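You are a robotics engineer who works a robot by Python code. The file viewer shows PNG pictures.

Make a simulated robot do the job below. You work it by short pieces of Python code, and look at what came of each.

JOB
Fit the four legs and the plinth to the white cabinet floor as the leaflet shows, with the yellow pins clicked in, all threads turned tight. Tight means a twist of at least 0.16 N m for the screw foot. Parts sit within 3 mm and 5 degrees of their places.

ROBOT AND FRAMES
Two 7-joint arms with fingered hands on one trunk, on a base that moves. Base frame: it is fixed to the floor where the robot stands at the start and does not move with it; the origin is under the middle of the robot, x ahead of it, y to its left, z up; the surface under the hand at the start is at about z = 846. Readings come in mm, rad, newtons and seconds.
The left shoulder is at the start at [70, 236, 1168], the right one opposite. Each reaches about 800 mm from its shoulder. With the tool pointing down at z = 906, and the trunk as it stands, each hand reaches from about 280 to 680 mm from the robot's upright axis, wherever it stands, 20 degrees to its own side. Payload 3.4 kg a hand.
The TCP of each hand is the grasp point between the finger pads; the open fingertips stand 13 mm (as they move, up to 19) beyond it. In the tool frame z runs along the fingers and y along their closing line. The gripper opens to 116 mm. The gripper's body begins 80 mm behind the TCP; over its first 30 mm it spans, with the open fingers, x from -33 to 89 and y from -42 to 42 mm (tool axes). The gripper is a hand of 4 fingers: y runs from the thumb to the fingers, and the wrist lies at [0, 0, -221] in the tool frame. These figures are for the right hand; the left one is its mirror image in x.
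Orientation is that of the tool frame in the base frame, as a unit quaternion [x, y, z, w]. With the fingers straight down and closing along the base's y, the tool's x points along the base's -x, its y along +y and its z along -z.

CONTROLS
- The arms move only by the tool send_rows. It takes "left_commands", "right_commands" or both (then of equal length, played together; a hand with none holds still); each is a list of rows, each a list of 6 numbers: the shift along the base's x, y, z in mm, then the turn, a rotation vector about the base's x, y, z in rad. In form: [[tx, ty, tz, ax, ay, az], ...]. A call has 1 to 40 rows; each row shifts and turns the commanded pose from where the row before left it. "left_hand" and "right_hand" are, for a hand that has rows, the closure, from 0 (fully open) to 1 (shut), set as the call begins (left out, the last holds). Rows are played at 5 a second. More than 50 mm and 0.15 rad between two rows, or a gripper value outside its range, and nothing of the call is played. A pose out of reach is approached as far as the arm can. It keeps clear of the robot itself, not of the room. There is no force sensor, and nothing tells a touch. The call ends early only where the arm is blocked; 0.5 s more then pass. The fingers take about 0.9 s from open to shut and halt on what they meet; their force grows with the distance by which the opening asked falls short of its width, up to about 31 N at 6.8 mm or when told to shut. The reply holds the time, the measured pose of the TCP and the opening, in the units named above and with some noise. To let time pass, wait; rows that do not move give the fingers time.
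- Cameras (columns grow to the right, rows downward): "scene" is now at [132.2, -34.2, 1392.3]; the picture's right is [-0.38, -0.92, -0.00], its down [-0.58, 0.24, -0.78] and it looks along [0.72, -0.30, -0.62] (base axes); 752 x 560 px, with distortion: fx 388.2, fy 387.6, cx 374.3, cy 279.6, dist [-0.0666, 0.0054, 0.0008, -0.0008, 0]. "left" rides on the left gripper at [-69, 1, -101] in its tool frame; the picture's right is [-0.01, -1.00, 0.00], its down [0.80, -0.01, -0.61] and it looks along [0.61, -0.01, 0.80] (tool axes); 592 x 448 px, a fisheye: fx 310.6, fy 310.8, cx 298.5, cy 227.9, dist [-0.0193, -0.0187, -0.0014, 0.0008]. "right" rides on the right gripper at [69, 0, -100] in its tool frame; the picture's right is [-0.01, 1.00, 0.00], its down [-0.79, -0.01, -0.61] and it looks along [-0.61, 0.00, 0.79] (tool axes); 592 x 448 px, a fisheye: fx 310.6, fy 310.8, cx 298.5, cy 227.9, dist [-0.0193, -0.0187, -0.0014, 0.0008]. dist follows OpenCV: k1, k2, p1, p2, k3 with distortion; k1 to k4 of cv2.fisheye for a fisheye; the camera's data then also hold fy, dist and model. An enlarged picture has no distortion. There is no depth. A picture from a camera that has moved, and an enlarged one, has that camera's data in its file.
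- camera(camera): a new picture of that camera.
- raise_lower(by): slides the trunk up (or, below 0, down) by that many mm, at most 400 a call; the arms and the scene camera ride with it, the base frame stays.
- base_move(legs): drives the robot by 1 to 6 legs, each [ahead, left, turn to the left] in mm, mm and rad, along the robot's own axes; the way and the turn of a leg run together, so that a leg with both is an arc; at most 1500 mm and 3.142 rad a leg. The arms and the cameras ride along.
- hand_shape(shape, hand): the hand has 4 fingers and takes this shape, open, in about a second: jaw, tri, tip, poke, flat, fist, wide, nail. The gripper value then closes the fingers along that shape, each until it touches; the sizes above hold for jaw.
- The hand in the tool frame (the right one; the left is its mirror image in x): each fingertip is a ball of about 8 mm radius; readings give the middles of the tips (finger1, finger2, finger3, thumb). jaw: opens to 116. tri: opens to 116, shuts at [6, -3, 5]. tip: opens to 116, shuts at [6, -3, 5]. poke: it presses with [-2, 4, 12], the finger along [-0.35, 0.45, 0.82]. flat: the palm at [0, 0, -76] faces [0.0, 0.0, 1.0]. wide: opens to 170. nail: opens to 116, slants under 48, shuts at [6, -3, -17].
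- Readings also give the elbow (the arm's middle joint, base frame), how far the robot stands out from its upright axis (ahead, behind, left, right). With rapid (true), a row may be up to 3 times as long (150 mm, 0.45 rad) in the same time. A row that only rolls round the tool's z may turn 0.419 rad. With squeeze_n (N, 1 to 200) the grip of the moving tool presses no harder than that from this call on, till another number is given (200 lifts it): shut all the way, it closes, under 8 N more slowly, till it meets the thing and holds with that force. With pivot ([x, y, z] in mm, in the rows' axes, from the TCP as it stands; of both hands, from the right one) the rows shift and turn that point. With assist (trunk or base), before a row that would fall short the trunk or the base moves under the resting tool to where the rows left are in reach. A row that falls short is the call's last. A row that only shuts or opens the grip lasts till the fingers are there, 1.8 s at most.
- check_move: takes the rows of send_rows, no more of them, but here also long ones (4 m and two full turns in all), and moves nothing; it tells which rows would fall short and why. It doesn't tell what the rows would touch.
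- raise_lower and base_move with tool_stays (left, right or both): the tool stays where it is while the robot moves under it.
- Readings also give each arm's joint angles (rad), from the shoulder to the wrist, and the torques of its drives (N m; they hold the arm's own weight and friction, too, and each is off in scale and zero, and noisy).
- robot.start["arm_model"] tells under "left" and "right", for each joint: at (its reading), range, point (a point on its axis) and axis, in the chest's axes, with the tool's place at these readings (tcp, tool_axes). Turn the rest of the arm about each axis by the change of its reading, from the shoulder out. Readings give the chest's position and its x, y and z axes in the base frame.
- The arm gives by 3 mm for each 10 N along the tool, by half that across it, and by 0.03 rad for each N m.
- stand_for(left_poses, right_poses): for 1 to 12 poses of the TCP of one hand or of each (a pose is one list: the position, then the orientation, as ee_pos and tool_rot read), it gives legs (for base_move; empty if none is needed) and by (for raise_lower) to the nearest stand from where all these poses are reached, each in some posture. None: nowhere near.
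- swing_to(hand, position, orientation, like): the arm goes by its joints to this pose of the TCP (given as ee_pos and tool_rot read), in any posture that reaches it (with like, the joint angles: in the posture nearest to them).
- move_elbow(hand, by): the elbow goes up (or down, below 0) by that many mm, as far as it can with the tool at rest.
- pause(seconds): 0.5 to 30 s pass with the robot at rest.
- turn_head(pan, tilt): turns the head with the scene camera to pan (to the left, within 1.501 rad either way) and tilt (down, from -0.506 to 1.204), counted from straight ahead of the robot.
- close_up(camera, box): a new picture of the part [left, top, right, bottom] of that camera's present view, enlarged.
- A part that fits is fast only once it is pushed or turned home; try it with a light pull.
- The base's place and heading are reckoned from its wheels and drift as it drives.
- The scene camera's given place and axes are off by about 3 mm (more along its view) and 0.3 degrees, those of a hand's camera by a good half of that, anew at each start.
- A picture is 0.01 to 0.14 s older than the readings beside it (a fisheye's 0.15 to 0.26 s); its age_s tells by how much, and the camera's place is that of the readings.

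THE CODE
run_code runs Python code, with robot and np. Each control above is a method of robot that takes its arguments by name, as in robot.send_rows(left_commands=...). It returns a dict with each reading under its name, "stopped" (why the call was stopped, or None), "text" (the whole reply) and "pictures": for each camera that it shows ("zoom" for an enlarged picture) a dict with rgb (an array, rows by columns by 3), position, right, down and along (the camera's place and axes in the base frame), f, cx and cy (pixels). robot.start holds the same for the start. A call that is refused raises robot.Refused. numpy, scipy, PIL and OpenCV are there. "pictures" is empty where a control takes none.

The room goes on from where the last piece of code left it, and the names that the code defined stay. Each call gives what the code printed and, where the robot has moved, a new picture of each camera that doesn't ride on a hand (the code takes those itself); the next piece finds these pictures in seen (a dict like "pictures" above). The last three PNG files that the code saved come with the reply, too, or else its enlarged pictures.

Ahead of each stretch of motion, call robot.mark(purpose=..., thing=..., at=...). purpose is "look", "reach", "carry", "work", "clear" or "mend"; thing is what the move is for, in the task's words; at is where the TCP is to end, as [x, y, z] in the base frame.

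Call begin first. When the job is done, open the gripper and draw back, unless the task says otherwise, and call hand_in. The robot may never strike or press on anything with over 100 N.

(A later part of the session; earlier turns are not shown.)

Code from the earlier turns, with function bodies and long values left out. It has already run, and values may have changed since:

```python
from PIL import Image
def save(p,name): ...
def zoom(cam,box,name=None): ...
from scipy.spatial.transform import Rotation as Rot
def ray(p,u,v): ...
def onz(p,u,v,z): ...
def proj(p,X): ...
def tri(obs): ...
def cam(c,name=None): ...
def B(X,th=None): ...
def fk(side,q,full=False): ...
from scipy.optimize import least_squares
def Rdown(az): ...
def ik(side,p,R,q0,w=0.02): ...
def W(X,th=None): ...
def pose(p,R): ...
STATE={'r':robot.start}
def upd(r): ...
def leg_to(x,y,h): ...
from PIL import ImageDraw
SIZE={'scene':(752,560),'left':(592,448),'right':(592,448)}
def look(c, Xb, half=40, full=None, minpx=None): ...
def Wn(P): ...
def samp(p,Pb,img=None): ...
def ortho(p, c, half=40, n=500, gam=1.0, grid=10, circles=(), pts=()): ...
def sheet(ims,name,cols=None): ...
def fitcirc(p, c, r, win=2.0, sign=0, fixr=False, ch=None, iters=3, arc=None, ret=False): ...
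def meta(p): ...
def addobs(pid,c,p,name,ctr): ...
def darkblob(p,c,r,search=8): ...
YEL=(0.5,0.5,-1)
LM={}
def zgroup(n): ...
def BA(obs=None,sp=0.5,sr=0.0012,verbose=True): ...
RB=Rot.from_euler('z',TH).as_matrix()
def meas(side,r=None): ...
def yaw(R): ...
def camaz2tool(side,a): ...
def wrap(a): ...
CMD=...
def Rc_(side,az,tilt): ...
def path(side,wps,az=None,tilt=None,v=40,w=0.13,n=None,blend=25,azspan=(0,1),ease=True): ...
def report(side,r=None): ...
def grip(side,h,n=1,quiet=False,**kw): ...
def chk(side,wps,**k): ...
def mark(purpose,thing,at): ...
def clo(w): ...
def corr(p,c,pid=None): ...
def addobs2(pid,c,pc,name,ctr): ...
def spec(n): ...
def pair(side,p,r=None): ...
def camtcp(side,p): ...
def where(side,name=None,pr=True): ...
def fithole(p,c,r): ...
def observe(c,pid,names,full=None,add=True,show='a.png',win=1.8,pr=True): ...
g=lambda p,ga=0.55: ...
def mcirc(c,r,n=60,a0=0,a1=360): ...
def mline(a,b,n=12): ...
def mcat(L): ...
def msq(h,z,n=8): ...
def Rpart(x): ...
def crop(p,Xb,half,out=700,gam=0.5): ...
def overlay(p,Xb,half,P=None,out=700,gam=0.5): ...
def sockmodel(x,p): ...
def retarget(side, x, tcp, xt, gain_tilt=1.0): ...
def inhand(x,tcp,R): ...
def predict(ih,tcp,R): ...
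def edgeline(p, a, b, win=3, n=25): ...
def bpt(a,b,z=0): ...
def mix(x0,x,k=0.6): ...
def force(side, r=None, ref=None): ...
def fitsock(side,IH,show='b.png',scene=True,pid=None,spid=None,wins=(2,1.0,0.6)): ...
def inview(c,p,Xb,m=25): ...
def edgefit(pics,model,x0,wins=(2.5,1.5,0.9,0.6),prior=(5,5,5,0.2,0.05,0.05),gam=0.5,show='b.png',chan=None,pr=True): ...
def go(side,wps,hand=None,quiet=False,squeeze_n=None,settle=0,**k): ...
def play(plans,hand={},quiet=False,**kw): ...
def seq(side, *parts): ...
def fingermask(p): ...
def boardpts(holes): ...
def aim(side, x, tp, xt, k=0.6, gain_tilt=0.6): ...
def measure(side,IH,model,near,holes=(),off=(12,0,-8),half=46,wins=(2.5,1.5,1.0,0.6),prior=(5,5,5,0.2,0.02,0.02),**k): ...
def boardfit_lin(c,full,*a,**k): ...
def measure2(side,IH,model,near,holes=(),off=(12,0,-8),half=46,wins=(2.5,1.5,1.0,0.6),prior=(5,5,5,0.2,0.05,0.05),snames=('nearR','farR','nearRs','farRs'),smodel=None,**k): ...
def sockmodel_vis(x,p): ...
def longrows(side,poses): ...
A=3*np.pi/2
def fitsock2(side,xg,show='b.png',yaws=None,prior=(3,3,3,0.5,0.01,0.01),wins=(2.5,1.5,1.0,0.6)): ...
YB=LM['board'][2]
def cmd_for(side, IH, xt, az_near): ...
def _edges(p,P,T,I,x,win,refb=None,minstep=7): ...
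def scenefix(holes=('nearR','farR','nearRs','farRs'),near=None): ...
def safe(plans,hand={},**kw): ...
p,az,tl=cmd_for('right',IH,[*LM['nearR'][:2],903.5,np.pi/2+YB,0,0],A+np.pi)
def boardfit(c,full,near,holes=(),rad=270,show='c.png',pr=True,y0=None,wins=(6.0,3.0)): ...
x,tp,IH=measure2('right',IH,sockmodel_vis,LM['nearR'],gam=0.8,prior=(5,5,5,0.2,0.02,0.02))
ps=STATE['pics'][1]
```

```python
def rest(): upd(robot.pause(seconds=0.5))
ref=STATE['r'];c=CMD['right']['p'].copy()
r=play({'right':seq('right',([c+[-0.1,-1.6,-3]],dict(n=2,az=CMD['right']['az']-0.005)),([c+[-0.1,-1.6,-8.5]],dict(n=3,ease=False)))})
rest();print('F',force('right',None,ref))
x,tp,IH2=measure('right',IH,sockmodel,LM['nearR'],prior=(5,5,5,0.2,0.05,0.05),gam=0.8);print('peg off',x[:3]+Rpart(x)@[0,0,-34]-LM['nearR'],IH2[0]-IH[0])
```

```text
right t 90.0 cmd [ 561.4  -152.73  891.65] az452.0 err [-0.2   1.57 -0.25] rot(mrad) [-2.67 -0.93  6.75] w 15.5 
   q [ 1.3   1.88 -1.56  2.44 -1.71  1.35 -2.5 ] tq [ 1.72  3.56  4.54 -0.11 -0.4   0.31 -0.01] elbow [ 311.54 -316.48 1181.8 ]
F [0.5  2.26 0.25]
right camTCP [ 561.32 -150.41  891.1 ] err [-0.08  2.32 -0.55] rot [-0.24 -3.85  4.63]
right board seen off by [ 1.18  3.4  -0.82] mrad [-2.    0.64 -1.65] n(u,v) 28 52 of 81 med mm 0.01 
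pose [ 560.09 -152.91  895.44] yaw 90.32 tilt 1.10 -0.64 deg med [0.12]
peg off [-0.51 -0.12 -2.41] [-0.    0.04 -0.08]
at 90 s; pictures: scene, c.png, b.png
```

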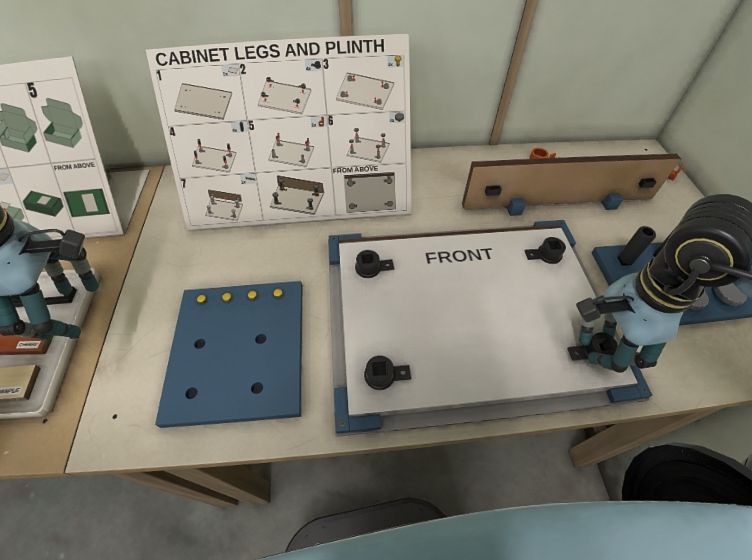

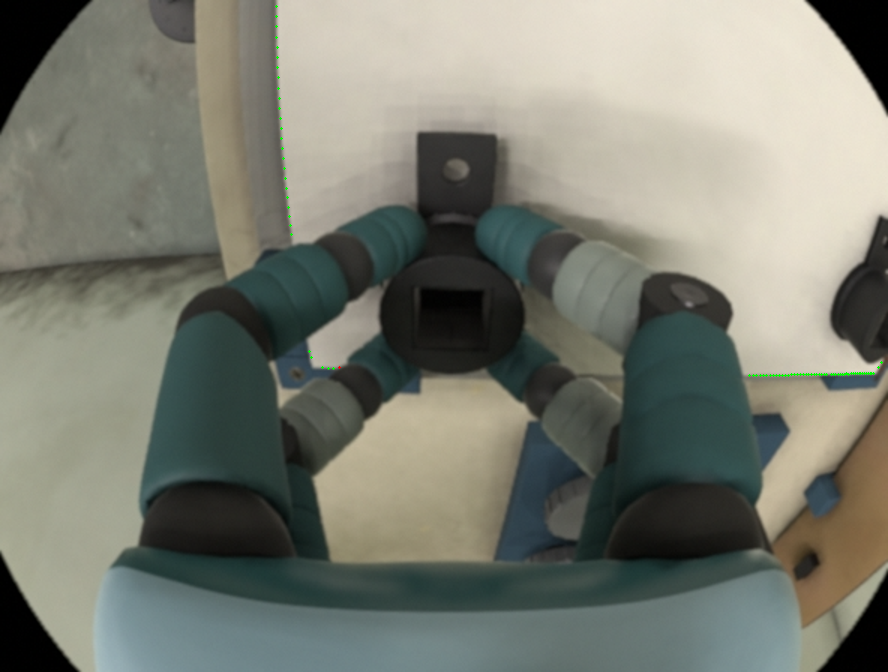

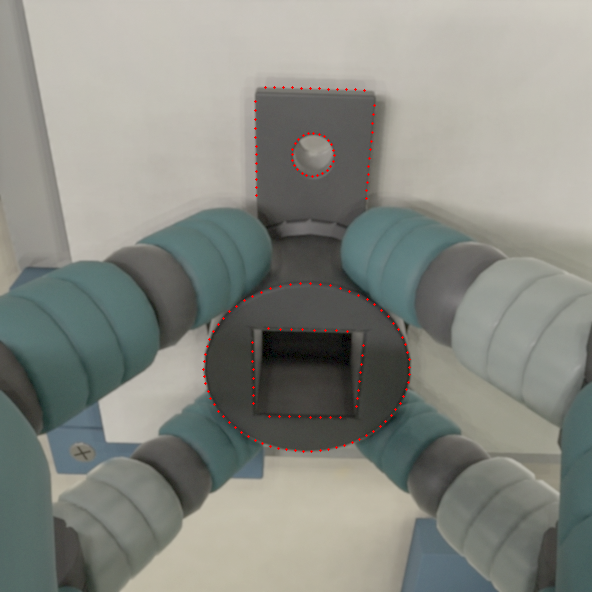

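```python
c=CMD['right']['p'].copy()
r=go('right',[c+[0.7,0.6,-8.2]],n=3)
print('F',force('right',r,ref))
mark('clear','leg socket',np.r_[LM['nearR'][:2],930])
r=grip('right',clo(42),n=2)
f,tp,Rt=where('right');fix=boardfit('right',f,LM['nearR'],show=None,y0=[1,3,0])
p=fix(look('right',LM['nearR']+[0,12,16],46,f));x=edgefit([p],sockmodel,[*LM['nearR'][:2],888.5,np.pi/2,0,0],wins=(2,1.2,0.6),gam=1.0,prior=(2,2,2,0.2,0.01,0.01))
Sf,fx=scenefix()
ims=[]
for n in ['p1','p4']:
    q=fx(look('scene',LM[n],10,Sf));ims.append(overlay(q,LM[n]-[0,0,4],14,out=500,gam=0.7))
sheet(ims,'a.png')
```

```text
right t 91.7 cmd [ 562.1  -152.13  883.45] az452.0 err [-1.47  0.55 -0.85] rot(mrad) [-2.67 -0.93  4.04] w 15.9 
   q [ 1.28  1.86 -1.57  2.43 -1.73  1.33 -2.49] tq [ 2.02  2.05  3.87 -0.28 -0.29 -0.04  0.05] elbow [ 316.94 -318.11 1182.6 ]
F [-0.85  0.48  3.91]
right t 93.0 cmd [ 562.1  -152.13  883.45] az452.0 err [ 0.5   0.75 -1.75] rot(mrad) [-2.67 -0.93  6.75] w 43.3 
   q [ 1.28  1.86 -1.57  2.43 -1.73  1.32 -2.49] tq [ 2.46  2.62  4.57  0.38 -0.02 -0.02  0.01] elbow [ 316.94 -318.11 1182.6 ]
right camTCP [ 561.31 -150.76  881.71] err [-0.79  1.37 -1.74] rot [-0.59 -2.28  4.51]
right board seen off by [ 1.05  3.67 -0.07] mrad [-1.32  0.08 -0.94] n(u,v) 22 45 of 68 med mm 0.01 
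pose [ 560.51 -153.48  887.12] yaw 87.59 tilt 0.31 -0.07 deg med [0.09]
scene board seen off by [ 0.19 -0.14 -0.23] mrad [-0.13 -0.85  2.17] n(u,v) 255 201 of 456 med mm 0.01
at 93 s; pictures: scene, b.png, a.png
```

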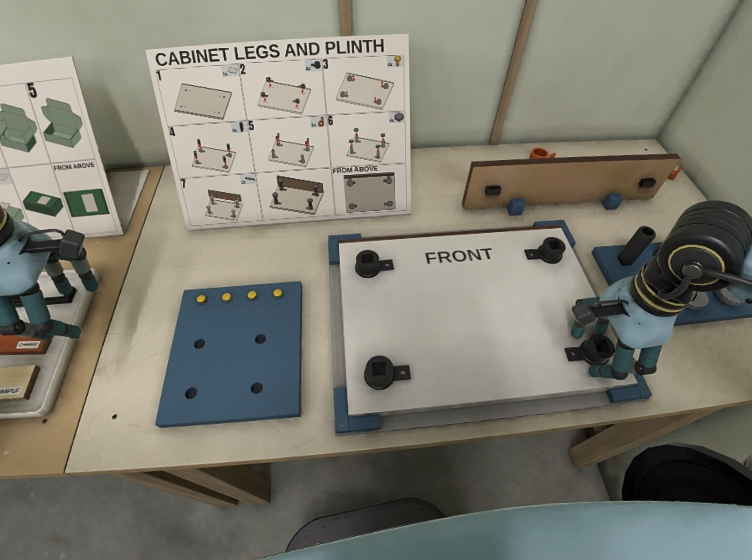

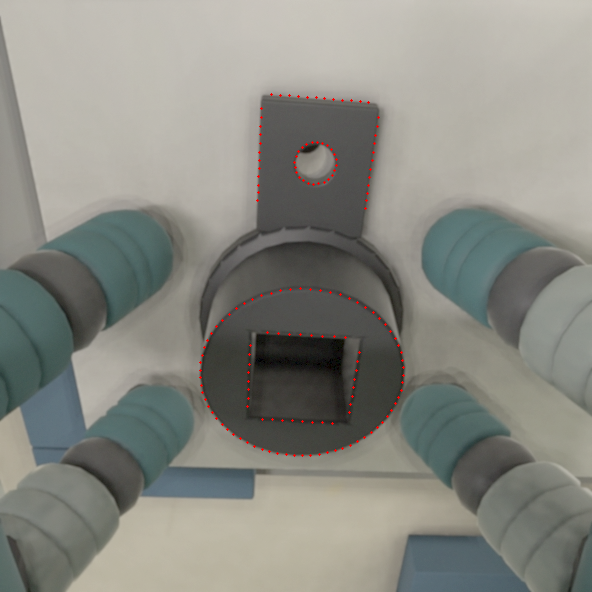

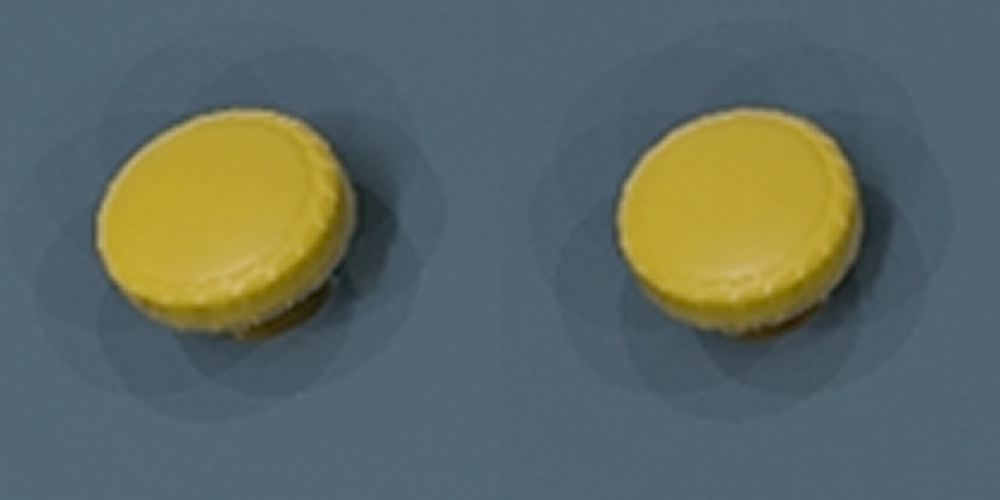

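```python
mark('reach','yellow pin',np.r_[LM['p2'][:2],870])
r=upd(robot.hand_shape(shape='tip',hand='left'));print(r['text'])
cam('left','l.png');
```

```text
clock: 93.9
left_ee_pos: [848.3, 59.7, 963.7]
left_tool_rot: [0.894, 0.448, 0.0, -0.002]
left_grip_width: 113.7
left_shape: tip
left_fingertips: [[-18.7, 62.1, 4.7], [19.8, 62.9, 6.4], [19.1, -61.7, 5.6], [-18.6, -63.2, 5.2]]
left_joint angles: [1.511, 1.23, -1.447, 1.899, -1.569, 1.644, -2.592]
left_joint torques: [8.92, -0.36, 6.39, 0.12, 0.04, 0.01, 0.07]
left_elbow: [707.6, 332.6, 1163.2]
right_ee_pos: [364.5, -454.5, 881.8]
right_tool_rot: [0.882, 0.471, -0.001, 0.001]
right_grip_width: 43.4
right_shape: jaw
right_fingertips: [[19.0, 28.8, 5.0], [-18.8, 28.2, 3.8], [-19.2, -29.1, 5.1], [18.8, -28.9, 3.9]]
right_joint angles: [1.283, 1.862, -1.574, 2.429, -1.733, 1.325, -2.489]
right_joint torques: [2.14, 2.65, 4.48, 0.29, -0.07, -0.02, 0.01]
right_elbow: [67.8, -443.9, 1182.6]
trunk travel left (down, up): [-675.0, 265.0]
robot x, y, heading: [303.8, 5.0, -0.521]
stands out: [519.0, 263.0, 550.0, 570.0]
chest position: [304.9, 6.2, 1167.5]
chest axes: [[0.8651, -0.5015, -0.0016], [0.5015, 0.8651, 0.0002], [0.0013, -0.0009, 1.0]]
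head pan, tilt: [-0.201, 0.948]
at 94 s; pictures: scene, l.png
```

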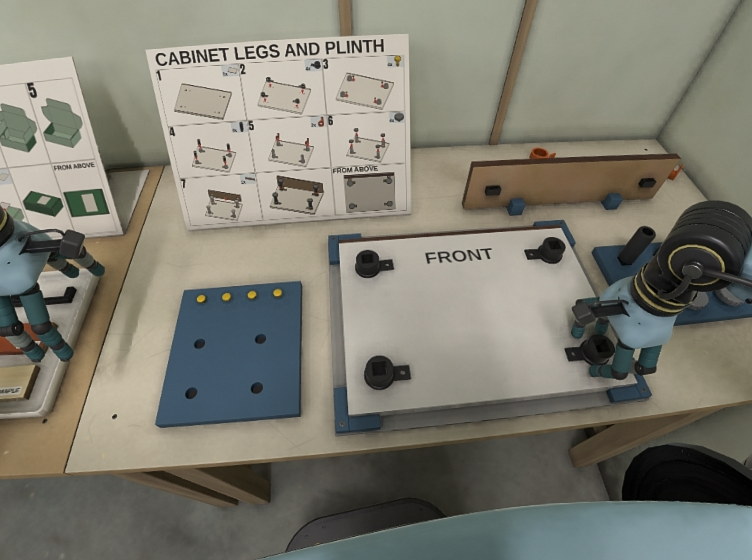

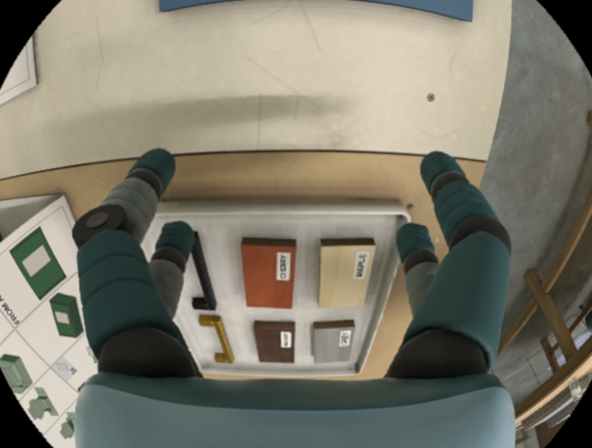

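```python
c=CMD['right']['p'].copy()
pr=path('right',[c+[0,0,50],[640,-120,955]],blend=30,az=np.radians(400),azspan=(0.25,1),w=0.14)
pl=path('left',[np.r_[LM['p1'][:2]+[0,30],925],np.r_[LM['p1'][:2]+[0,12],900]],az=-np.pi/2+YB,v=25)
r=safe({'left':pl,'right':pr},{'left':clo(26)});rest()
print(STATE['r']['left_fingertips'],STATE['r']['left_grip_width'])
f,tp,Rt=where('left','l.png')
```

```text
left t 97.3 cmd [713.49 434.19 900.  ] az-90.3 err [-0.73  2.04  1.7 ] rot(mrad) [2.69 0.87 1.85] w 24.9 
   q [ 1.44  0.81 -1.53  1.68 -1.67  1.52 -2.37] tq [11.07 -0.03  6.38  0.74  0.    0.07  0.01] elbow [ 475.17  625.66 1139.6 ]
right t 97.3 cmd [ 640. -120.  955.] az400.0 err [ 1.39  0.66 -1.2 ] rot(mrad) [ 0.68  5.62 -0.09] w 43.4 
   q [ 1.36  1.54 -1.33  2.2  -1.55  1.6  -1.5 ] tq [ 5.72  2.35  5.46 -0.27 -0.06 -0.07  0.  ] elbow [ 403.57 -309.46 1167.5 ]
[[-18.9, 20.0, 5.0], [19.1, 20.6, 5.1], [19.1, -20.6, 4.1], [-19.0, -21.1, 5.7]] 24.9
left camTCP [712.38 435.88 901.21] err [-1.12  1.69  1.21] rot [ 5.07  0.82 -0.11]
at 98 s; pictures: scene, l.png
```

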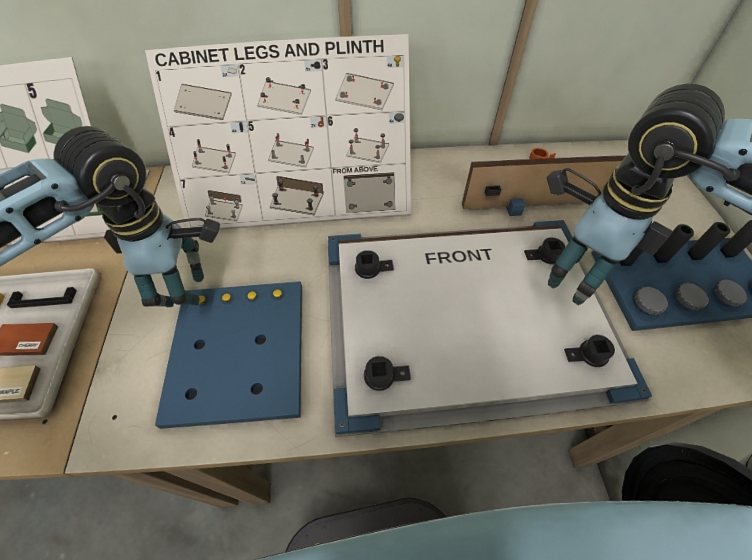

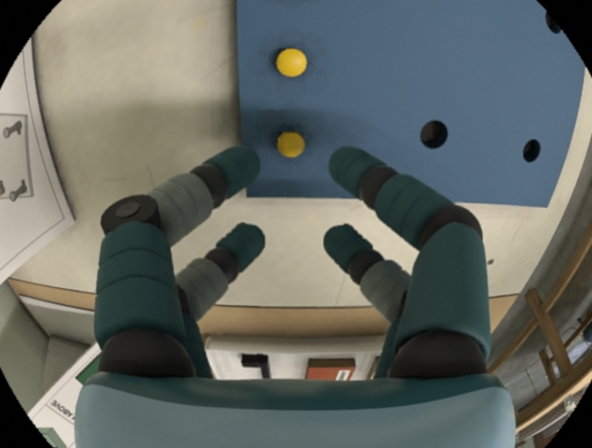

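```python
for n in ['p3','p2','p1']:
    t=np.r_[LM[n][:2]+[3,-21],868]
    r=robot.check_move(left_commands=longrows('left',[((650,560,960),-np.pi/2)])+[[0.]*6]*2,right_commands=longrows('right',[(t+[0,0,50],A),(t,A)]))
    print(n,r['text'].split('\n')[0])
print([LM[n] for n in ['p1','p2','p3','p4']])
def pinmodel(x,p):
    v=Rpart(x).T@(B(p['position'])-x[:3]);az=np.degrees(np.arctan2(v[1],v[0]))
    return mcat([mcirc((0,0,-0.8),6.45,30,az+95,az+265),mcirc((0,0,-3.4),6.45,24,az-70,az+70)])
q=corr(look('left',LM['p1'],12,f),'left')
x=edgefit([q],pinmodel,[*LM['p1'],0,0,0],chan=YEL,prior=(3,3,0.02,1e-3,1e-3,1e-3),gam=1)
q=corr(look('left',LM['p2'],12,f),'left')
x=edgefit([q],pinmodel,[*LM['p2'],0,0,0],chan=YEL,prior=(3,3,0.02,1e-3,1e-3,1e-3),gam=1,show=None)
```

```text
p3 every row is in reach
p2 every row is in reach
p1 right hand would fall short: row 2, 3 (row 2: joint 2 at its end (1 is at the shoulder); short by 19.0 mm and 0.087 rad; no clear posture reaches the last pose from here; it does with the base 100.0 mm ahead and 0.0 to the left; it does with the tool turned by [-0.314, -0.419, 0.0] rad about the base axes; with assist the robot looks for a place from which the rows are in reach)
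[array([713.49, 422.19, 863.97]), array([713.31, 382.27, 863.97]), array([713.13, 342.28, 863.97]), array([712.91, 302.35, 863.97])]
pose [713.84 423.02 863.97] yaw 0.00 tilt 0.00 -0.00 deg med [0.06]
pose [713.53 382.8  863.97] yaw 0.00 tilt 0.00 0.00 deg med [0.03]
at 98 s; pictures: scene, b.png
```

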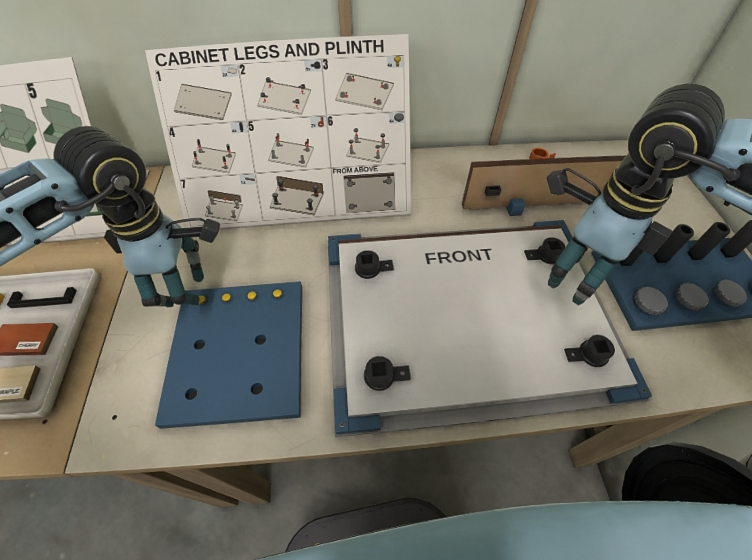

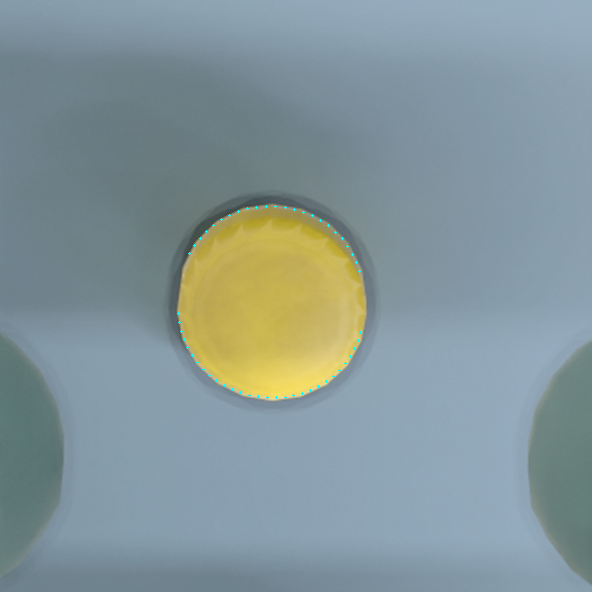

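```python
Sf,fx=scenefix()
for n in ['s1','s2','s3','s4']:
    q=fx(look('scene',[*LM[n][:2],856],20,Sf));c1,r_,e=fitcirc(q,[*LM[n][:2],856],8.2,1.5,1);LM['h'+n]=c1;print(n,c1,LM[n],r_,e)
for n in ['p2','p3','p4']:
    q=fx(look('scene',LM[n],12,Sf));x=edgefit([q],pinmodel,[*LM[n],0,0,0],chan=YEL,prior=(3,3,0.02,1e-3,1e-3,1e-3),gam=1,show=None);print(LM[n])
def pnpfix(c,pairs,near,pr=True,sig=(4,4,3,.004,.003,.003),cen0=None):
    # pairs: (true point, apparent point) in the CAL-corrected picture whose camera is at cen0
    Xt=np.array([a for a,b in pairs]);Xa=np.array([b for a,b in pairs]);d=Xa-cen0;L=np.linalg.norm(d,axis=1,keepdims=True);d/=L;near=np.array(near,float)
    def e_(y):
        Y=(Xt-near)@Rot.from_rotvec([y[4],y[5],y[3]]).as_matrix().T+near+y[:3]-cen0;return (Y-(Y*d).sum(1,keepdims=True)*d)*150/L
    def f(y): e=e_(y).ravel();return np.r_[np.sign(e)*0.2*np.sqrt(np.log1p((e/0.2)**2)),y/np.array(sig)*0.12]
    y=least_squares(f,np.r_[np.median(Xa-Xt,0),0,0,0]+1e-4,x_scale=[1,1,1,.01,.01,.01]).x
    if pr: print(c,'marks seen off by',y[:3],'mrad',y[3:]*1000,'res',np.linalg.norm(e_(y),axis=1))
    dR=RB@Rot.from_rotvec([y[4],y[5],y[3]]).as_matrix().T@RB.T;a,b_=W(near+y[:3]),W(near)
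    def fix(q):
        q=corr(q,c);q['position']=b_+dR@(q['position']-a)
        for kx in('right','down','along'): q[kx]=dR@q[kx]
        return q
    fix.y=y;return fix
def yellowblob(p,c,search=7):
    a=np.linspace(-search-7,search+7,71);U,V=np.meshgrid(c[0]+a,c[1]+a,indexing='ij');I=samp(p,np.stack([U.ravel(),V.ravel(),np.full(U.size,c[2]-2)],1))
    m=(I@np.array(YEL))>0.4*I.mean(1)+8
    if m.sum()*(a[1]-a[0])**2<100: return None
    return np.array([U.ravel()[m].mean(),V.ravel()[m].mean(),c[2]])
def trayfit(c,full,pins,near,holes=('hs1','hs2','hs3','hs4')):
    pairs=[];pc=corr(full,c);out={}
    for n in list(pins)+list(holes):
        if not inview(c,pc,LM[n],15): continue
        col=samp(pc,mcirc(LM[n],11,12)[0]);
        if (((col[:,2]-col[:,0])>8)&(col[:,2]>col[:,1]+3)).sum()<8 and n[0]=='h': continue
        q=corr(look(c,LM[n],16,full),c)
        if n[0]=='p':
            c0=yellowblob(q,LM[n])
            if c0 is None: continue
            x=edgefit([q],pinmodel,[*c0,0,0,0],chan=YEL,prior=(3,3,0.002,1e-4,1e-4,1e-4),gam=1,show=None,pr=False,wins=(1.5,0.8));pairs.append((LM[n],x[:3]));out[n]=x[:3]
        else:
            c1,r_,e=fitcirc(q,darkblob(q,LM[n],8.2,6),8.2,1.2,1)
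            if e<0.1 and abs(r_-8.2)<0.35: pairs.append((LM[n],c1));out[n]=c1
    print(list(out));return pnpfix(c,pairs,near,cen0=B(pc['position'])),out
tg=np.r_[LM['p4'][:2]+[0.7,-20.5],882]
mark('reach','yellow pin',[tg[0],tg[1],869])
r=safe({'left':path('left',[tg+[0,12,14],tg],v=30)},{'left':clo(24)});rest()
f,tp,Rt=where('left','l.png');fix,o=trayfit('left',f,['p1','p2','p3','p4'],LM['p4'])
tips=np.array(STATE['r']['left_fingertips']);print(tips)
print('pin in tool',Rt.T@(LM['p4']+fix.y[:3]-tp))
```

```text
scene board seen off by [ 0.22 -0.02 -0.3 ] mrad [ 0.15 -0.23  1.92] n(u,v) 259 204 of 463 med mm 0.01 
s1 [638.51 415.64 856.  ] [638.58 415.58 879.97] 8.228634035587497 0.025168923771591523
s2 [638.07 325.67 856.  ] [638.24 325.62 879.97] 8.241933683231077 0.028931180401655432
s3 [563.43 415.99 856.  ] [563.61 415.92 879.97] 8.242489344809238 0.018735524695602877
s4 [563.01 325.9  856.  ] [563.26 326.08 879.97] 8.245828668863382 0.024138625066993283
pose [714.16 382.77 863.97] yaw 0.00 tilt -0.00 0.00 deg med [0.08]
[713.31 382.27 863.97]
pose [713.96 342.69 863.97] yaw -0.00 tilt -0.00 0.00 deg med [0.07]
[713.13 342.28 863.97]
pose [713.73 302.49 863.97] yaw 0.00 tilt -0.00 0.00 deg med [0.07]
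[712.91 302.35 863.97]
left t 99.8 cmd [713.61 281.85 882.  ] az-90.3 err [0.38 0.86 2.3 ] rot(mrad) [6.29 3.53 1.85] w 23.3 
   q [ 1.41  0.39 -1.56  1.55 -1.72  1.52 -2.09] tq [12.19 -0.33  6.13  1.07 -0.13  0.07  0.09] elbow [ 536.87  533.76 1127.1 ]
left camTCP [711.99 283.71 883.85] err [-1.62  1.86  1.85] rot [2.77 4.02 2.19]
['p1', 'p2', 'p3', 'p4', 'hs4']
left marks seen off by [-0.19  1.78  1.39] mrad [ 0.58  0.05 -1.94] res [0.05 0.02 0.06 0.01 0.04]
[[-19.1  20.2   5.3]
 [ 19.1  20.2   4.2]
 [ 18.8 -19.8   2.9]
 [-18.9 -20.1   4.7]]
pin in tool [20.36  0.76 18.55]
at 100 s; pictures: scene, l.png
```

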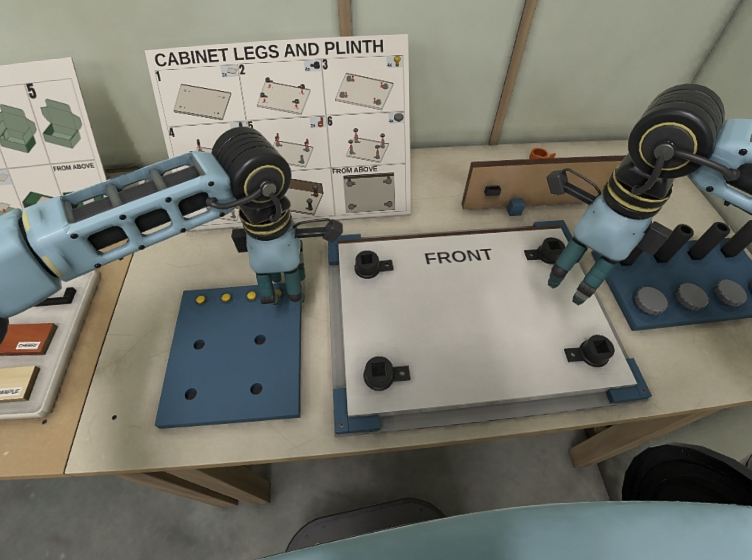

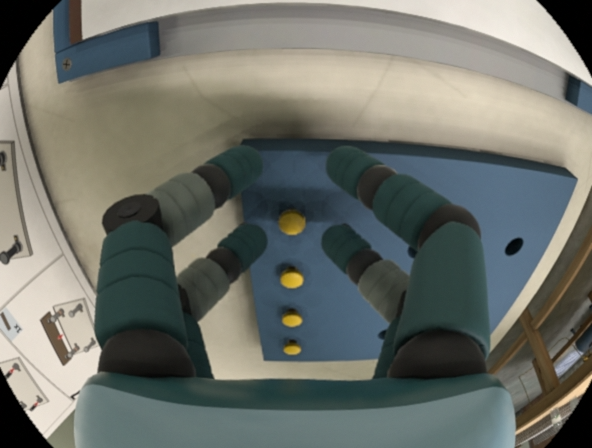

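```python
for n in ['p1','p2','p3','p4']: LM[n]=np.r_[LM[n][:2],865.1]
fix,o=trayfit('left',f,['p1','p2','p3','p4'],LM['p4']);print('pin in tool',Rt.T@(LM['p4']+fix.y[:3]-tp))
def balls(p,tp,Rt,tips,r=8):
    o=B(p['position']);P=[]
    for t in tips:
        c=tp+Rt@t;d=(c-o)/np.linalg.norm(c-o);a=np.cross(d,[0,0,1]);a/=np.linalg.norm(a);b=np.cross(d,a);th=np.linspace(0,2*np.pi,36,endpoint=False)
        P+=[c+r*(np.outer(np.cos(th),a)+np.outer(np.sin(th),b)),c[None]]
    return np.concatenate(P)
nom=np.array([[-19,20,5],[19,20,5],[19,-20,5],[-19,-20,5.]])
q=corr(look('left',tp+[0,0,-5],45,f),'left')
Sf,fx=scenefix();qs=fx(look('scene',tp+[0,0,-5],45,Sf))
sheet([overlay(q,tp+[0,0,-5],42,balls(q,tp,Rt,nom),gam=0.6),overlay(qs,tp+[0,0,-5],42,balls(qs,tp-fix.y[:3],Rt,nom),gam=0.6)],'a.png')
```

```text
['p1', 'p2', 'p3', 'p4', 'hs4']
left marks seen off by [-0.24  1.57  0.49] mrad [-0.51 -0.36  2.82] res [0.05 0.02 0.01 0.05 0.07]
pin in tool [20.15  0.71 18.32]
scene board seen off by [ 0.3  -0.05 -0.29] mrad [ 0.17 -0.26  1.76] n(u,v) 259 205 of 464 med mm 0.01
at 100 s; pictures: a.png
```

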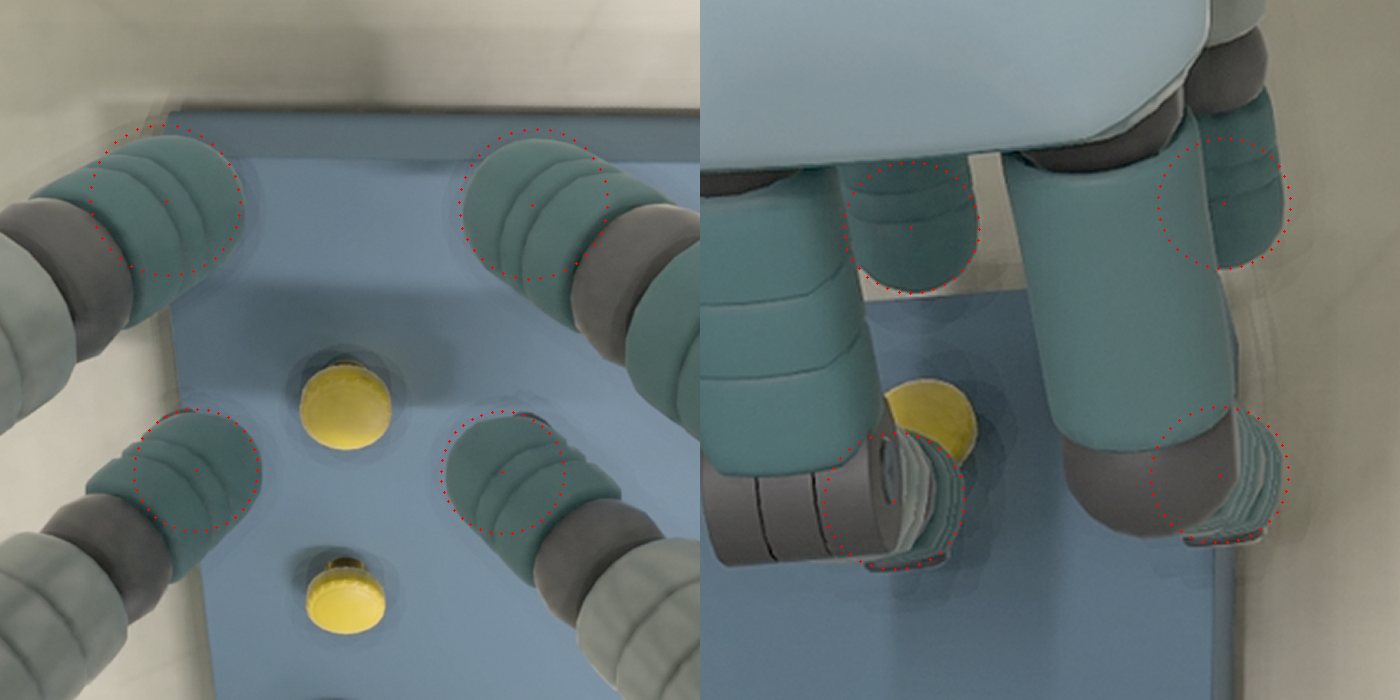

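```python
ref=STATE['r'];c=CMD['left']['p'].copy()
r=go('left',[c+[0.6,0.9,-14.4]],v=6,quiet=True);rest();report('left');print('F',force('left',None,ref))
f,tp,Rt=where('left','l.png');fix,o=trayfit('left',f,['p1','p2','p3','p4'],LM['p4']);print('pin in tool',Rt.T@(LM['p4']+fix.y[:3]-tp))
```

```text
left t 101.9 cmd [714.21 282.75 867.6 ] az-90.3 err [0.05 0.28 3.1 ] rot(mrad) [2.69 0.87 1.85] w 24.0 
   q [ 1.39  0.39 -1.57  1.53 -1.74  1.5  -2.1 ] tq [11.64 -0.56  5.19  1.    0.    0.18  0.1 ] elbow [ 535.27  529.86 1120.2 ]
F [ 0.4  -0.2   2.85]
left camTCP [713.66 283.26 869.29] err [-0.56  0.51  1.69] rot [4.24 2.68 2.61]
['p1', 'p2', 'p3', 'p4', 'hs4']
left marks seen off by [ 0.67  0.52 -0.34] mrad [-0.2   1.18  1.81] res [0.06 0.   0.03 0.06 0.06]
pin in tool [19.59 -0.1   4.61]
at 102 s; pictures: scene, l.png
```

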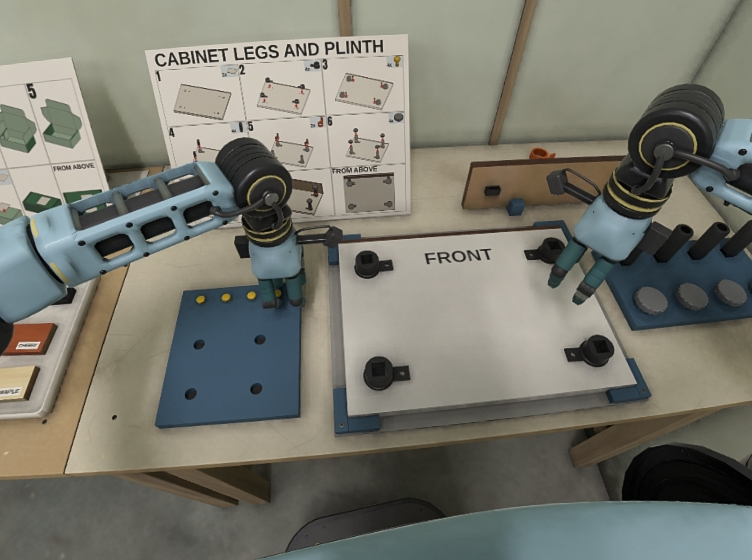

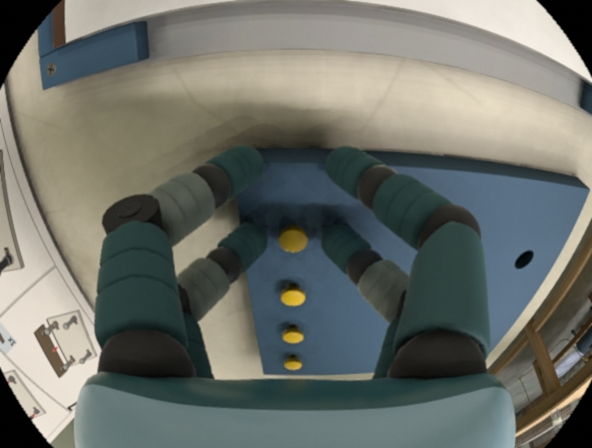

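```python
r=grip('left',1.0,squeeze_n=5);print(r['left_fingertips'],force('left',None,ref))
f,tp,Rt=where('left');pin0=tp+Rt@[19,0,7];q0=corr(look('left',pin0,20,f),'left')
c=CMD['left']['p'].copy()
mark('carry','yellow pin',np.r_[LM['farLs'][:2]+[0,-19],880])
r=go('left',[c+[0,0,22]],v=7);rest();print(STATE['r']['left_fingertips'])
f,tp2,Rt=where('left');pin1=tp2+Rt@[19,0,7];q1=corr(look('left',pin1,20,f),'left')
Sf=cam('scene');qs=corr(look('scene',pin1,30,Sf),'scene')
sheet([overlay(q0,pin0,22,out=500,gam=0.7),overlay(q1,pin1,22,out=500,gam=0.7),overlay(qs,pin1,26,out=500,gam=0.7)],'a.png')
```

```text
left t 102.7 cmd [714.21 282.75 867.6 ] az-90.3 err [-0.07  0.44  3.3 ] rot(mrad) [2.69 0.87 1.85] w 8.1 
   q [ 1.39  0.39 -1.57  1.53 -1.74  1.5  -2.1 ] tq [11.36 -1.26  5.26  1.16  0.04  0.2   0.1 ] elbow [ 535.27  529.86 1120.2 ]
[[-19.2, 12.9, 5.4], [19.1, 12.7, 4.9], [18.6, -14.1, 5.2], [-18.7, -11.0, 4.5]] [0.7  0.06 2.85]
left camTCP [713.55 283.31 869.55] err [-0.66  0.56  1.95] rot [5.9  2.43 2.26]
left t 104.8 cmd [714.21 282.75 889.6 ] az-90.3 err [-0.7   2.82  1.4 ] rot(mrad) [2.69 0.87 1.85] w 0.6 
   q [ 1.42  0.4  -1.55  1.55 -1.71  1.53 -2.09] tq [12.77 -0.48  6.27  0.96  0.01  0.12  0.07] elbow [ 534.51  535.13 1129.2 ]
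[[-19.8, 5.6, 3.2], [19.5, 6.3, 2.8], [19.5, -7.4, 3.2], [-19.1, -6.2, 4.5]]
left camTCP [713.18 285.03 891.92] err [-1.04  2.28  2.32] rot [4.41 3.21 1.57]
at 105 s; pictures: scene, a.png
```

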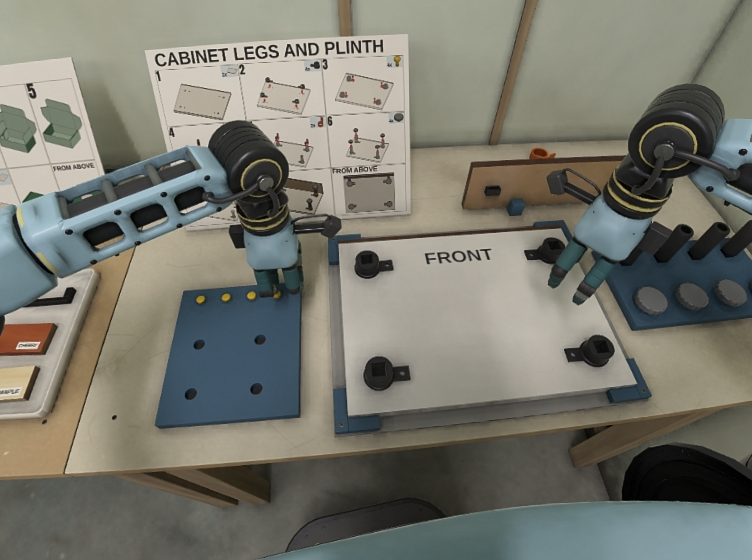

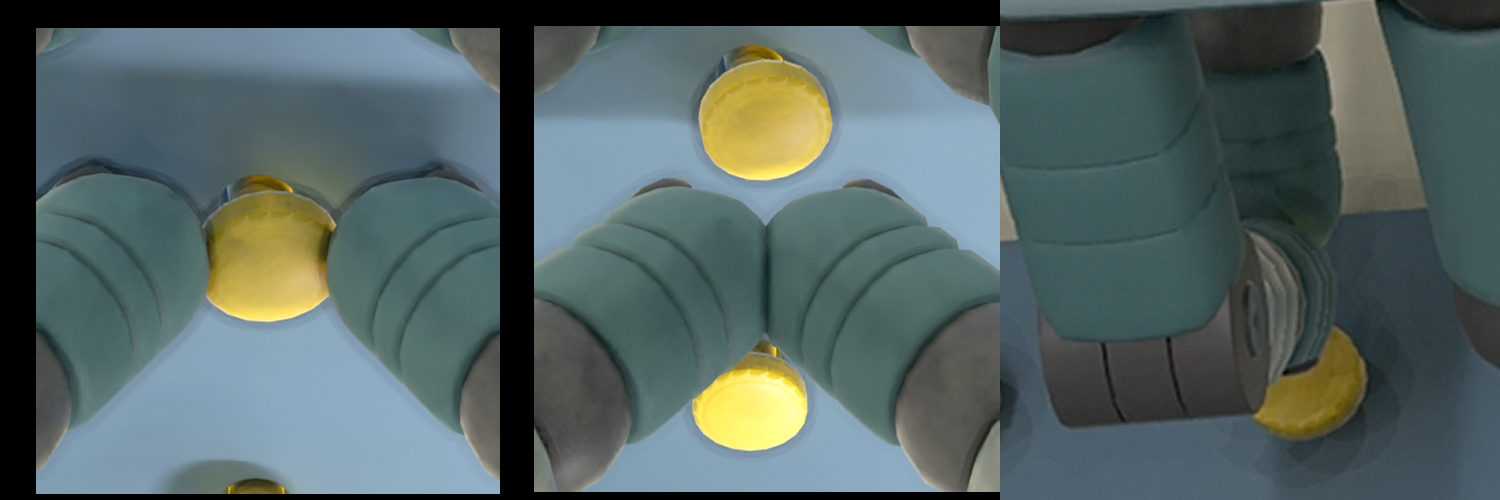

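```python
mark('mend','yellow pin',np.r_[LM['p4'][:2]+[0,-19],860])
r=upd(robot.hand_shape(shape='nail',hand='left'));print(r['left_fingertips'],r['left_grip_width'])
r=grip('left',clo(24),n=2);print(r['left_fingertips'])
f,tp,Rt=where('left','l.png');fix,o=trayfit('left',f,['p1','p2','p3'],LM['p4']);print('pin in tool',Rt.T@(LM['p4']+fix.y[:3]-tp))
tips=np.array(r['left_fingertips'])
q=corr(look('left',tp+[0,0,8],45,f),'left')
Sf,fx=scenefix();qs=fx(look('scene',tp+[0,0,8],55,Sf))
sheet([overlay(q,tp+[0,0,8],45,balls(q,tp,Rt,tips),gam=0.6),overlay(qs,tp+[0,0,8],55,balls(qs,tp-fix.y[:3],Rt,tips),gam=0.6)],'a.png')
```

```text
[[-18.5, 60.0, 7.3], [18.9, 60.4, 7.6], [18.9, -61.0, 7.1], [-19.0, -63.2, 6.1]] 115.7
left t 108.5 cmd [714.21 282.75 889.6 ] az-90.3 err [-0.68  2.96  1.2 ] rot(mrad) [2.69 0.87 1.85] w 23.9 
   q [ 1.42  0.4  -1.55  1.55 -1.71  1.53 -2.09] tq [12.62 -0.64  6.52  0.57 -0.03  0.08  0.12] elbow [ 534.51  535.13 1129.2 ]
[[-18.9, 20.0, -17.2], [18.8, 19.9, -17.4], [18.9, -20.0, -17.6], [-18.6, -20.0, -16.9]]
left camTCP [713.18 285.04 891.9 ] err [-1.03  2.3   2.3 ] rot [4.39 3.17 1.52]
['p1', 'p2', 'p3']
left marks seen off by [0.36 1.47 1.4 ] mrad [-0.51  0.25 -0.  ] res [0.02 0.03 0.02]
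pin in tool [18.66  0.12 25.48]
scene board seen off by [ 0.28 -0.05 -0.29] mrad [ 0.08 -0.27  1.73] n(u,v) 260 206 of 466 med mm 0.01
at 109 s; pictures: scene, l.png, a.png
```

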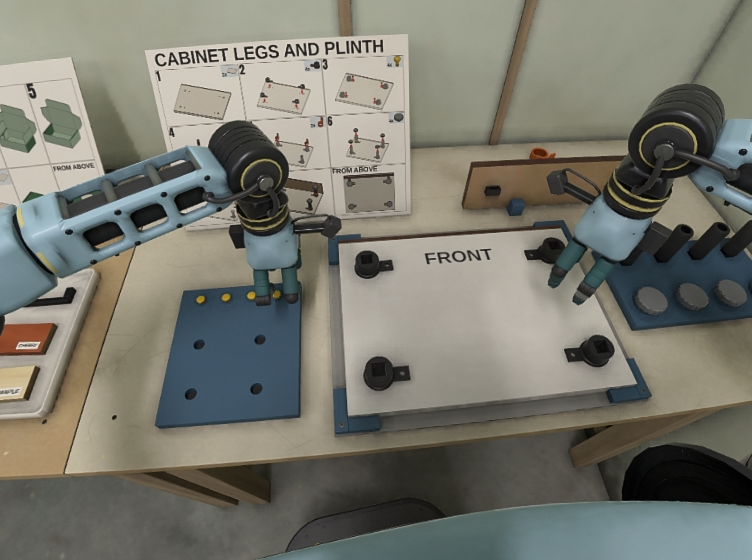

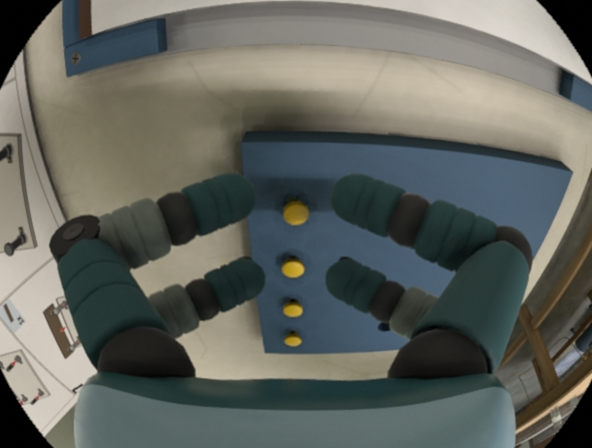

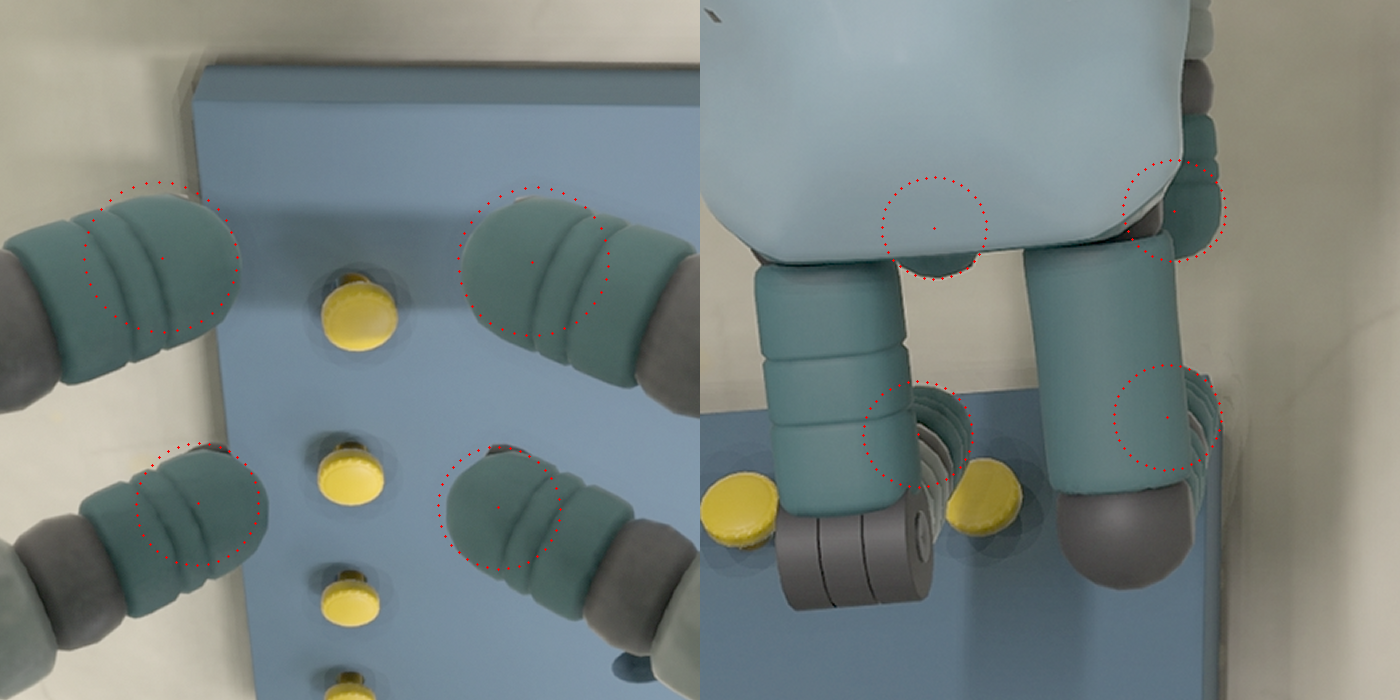

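```python
ims=[]
for n in ['p4','p3','p1']:
    q=fix(look('left',LM[n]-[0,0,4],9,f,minpx=20));c=LM[n]
    P=np.concatenate([mcirc((c[0],c[1],z),r_,40)[0] for z,r_ in [(864.3,6.45),(861.7,6.45),(856,3.5)]])
    ims.append(overlay(q,c-[0,0,4],10,P,out=500,gam=0.8))
q=corr(look('left',tp+Rt@[19,-18,-15],12,f,minpx=25),'left')
ims.append(overlay(q,tp+Rt@[19,-18,-15],14,None,out=500,gam=0.6))
sheet(ims,'a.png',2)
```

```text
at 109 s; pictures: a.png
```

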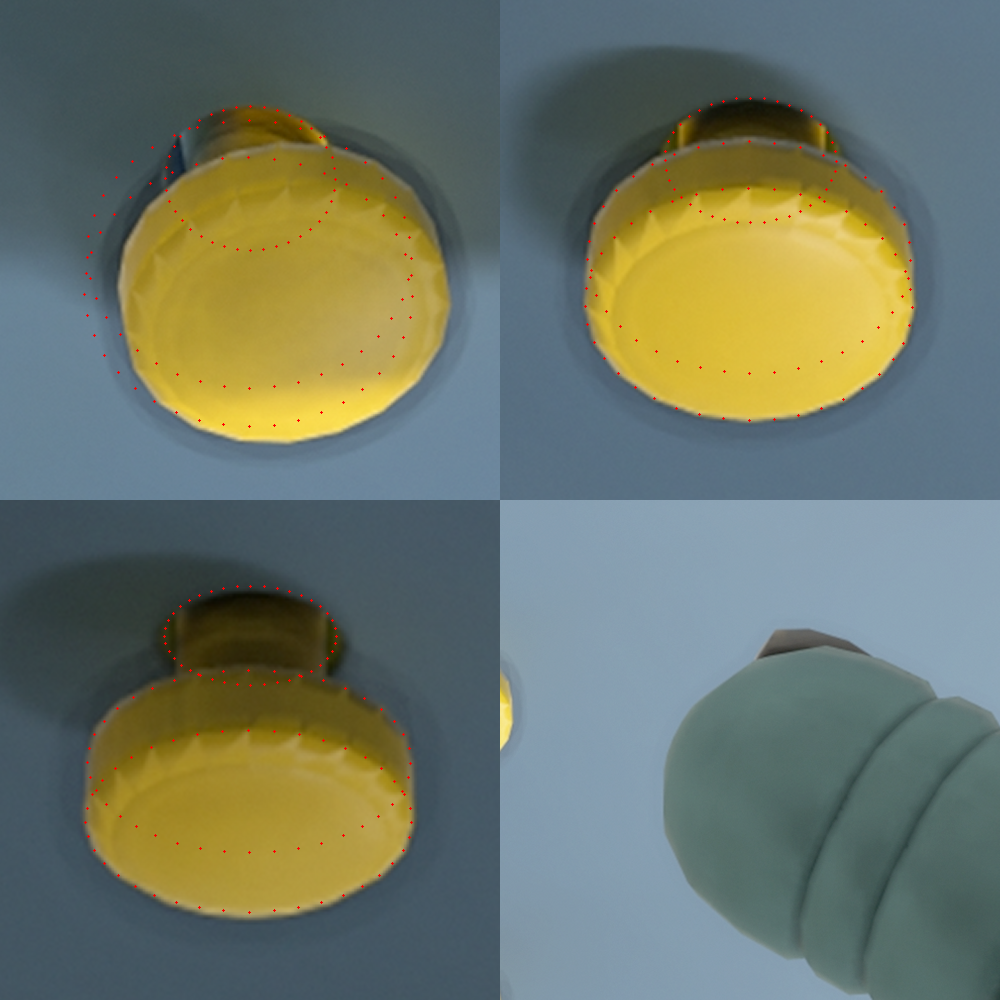

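```python
cen=tp+Rt@[19,-18,-15];uv=proj(q,W(cen))[0];sc=q['f']/((W(cen)-q['position'])@q['along']);h=14*sc
def px2tool(a,b,xp):
    u=uv[0]-h+(a-500+0.5)*2*h/500;v=uv[1]-h+(b-500+0.5)*2*h/500;d=Rt.T@(RB.T@ray(q,u,v));o=Rt.T@(B(q['position'])-tp);return o+d*(xp-o[0])/d[0]
for a,b in [(757,657),(775,630),(808,629),(850,643),(868,655)]: print((a,b),px2tool(a,b,14.2),px2tool(a,b,15.2))
print('front',px2tool(664,795,19))
Sf=cam('scene');tr,Rr=meas('right');ims=[]
for t in STATE['r']['right_fingertips']:
    c=tr+Rr@t;qq=corr(look('scene',c,10,Sf,minpx=20),'scene');ims.append(overlay(qq,c,22,out=400,gam=0.6))
sheet(ims,'a.png')
```

```text
(757, 657) [ 14.2  -18.24 -12.56] [ 15.2  -18.44 -11.5 ]
(775, 630) [ 14.2  -19.48 -10.35] [ 15.2  -19.7   -9.26]
(808, 629) [ 14.2  -21.36 -10.24] [ 15.2  -21.6   -9.16]
(850, 643) [ 14.2  -23.58 -11.37] [ 15.2  -23.84 -10.3 ]
(868, 655) [ 14.2  -24.45 -12.33] [ 15.2  -24.72 -11.27]
front [ 19.   -12.95 -18.47]
at 109 s; pictures: a.png
```

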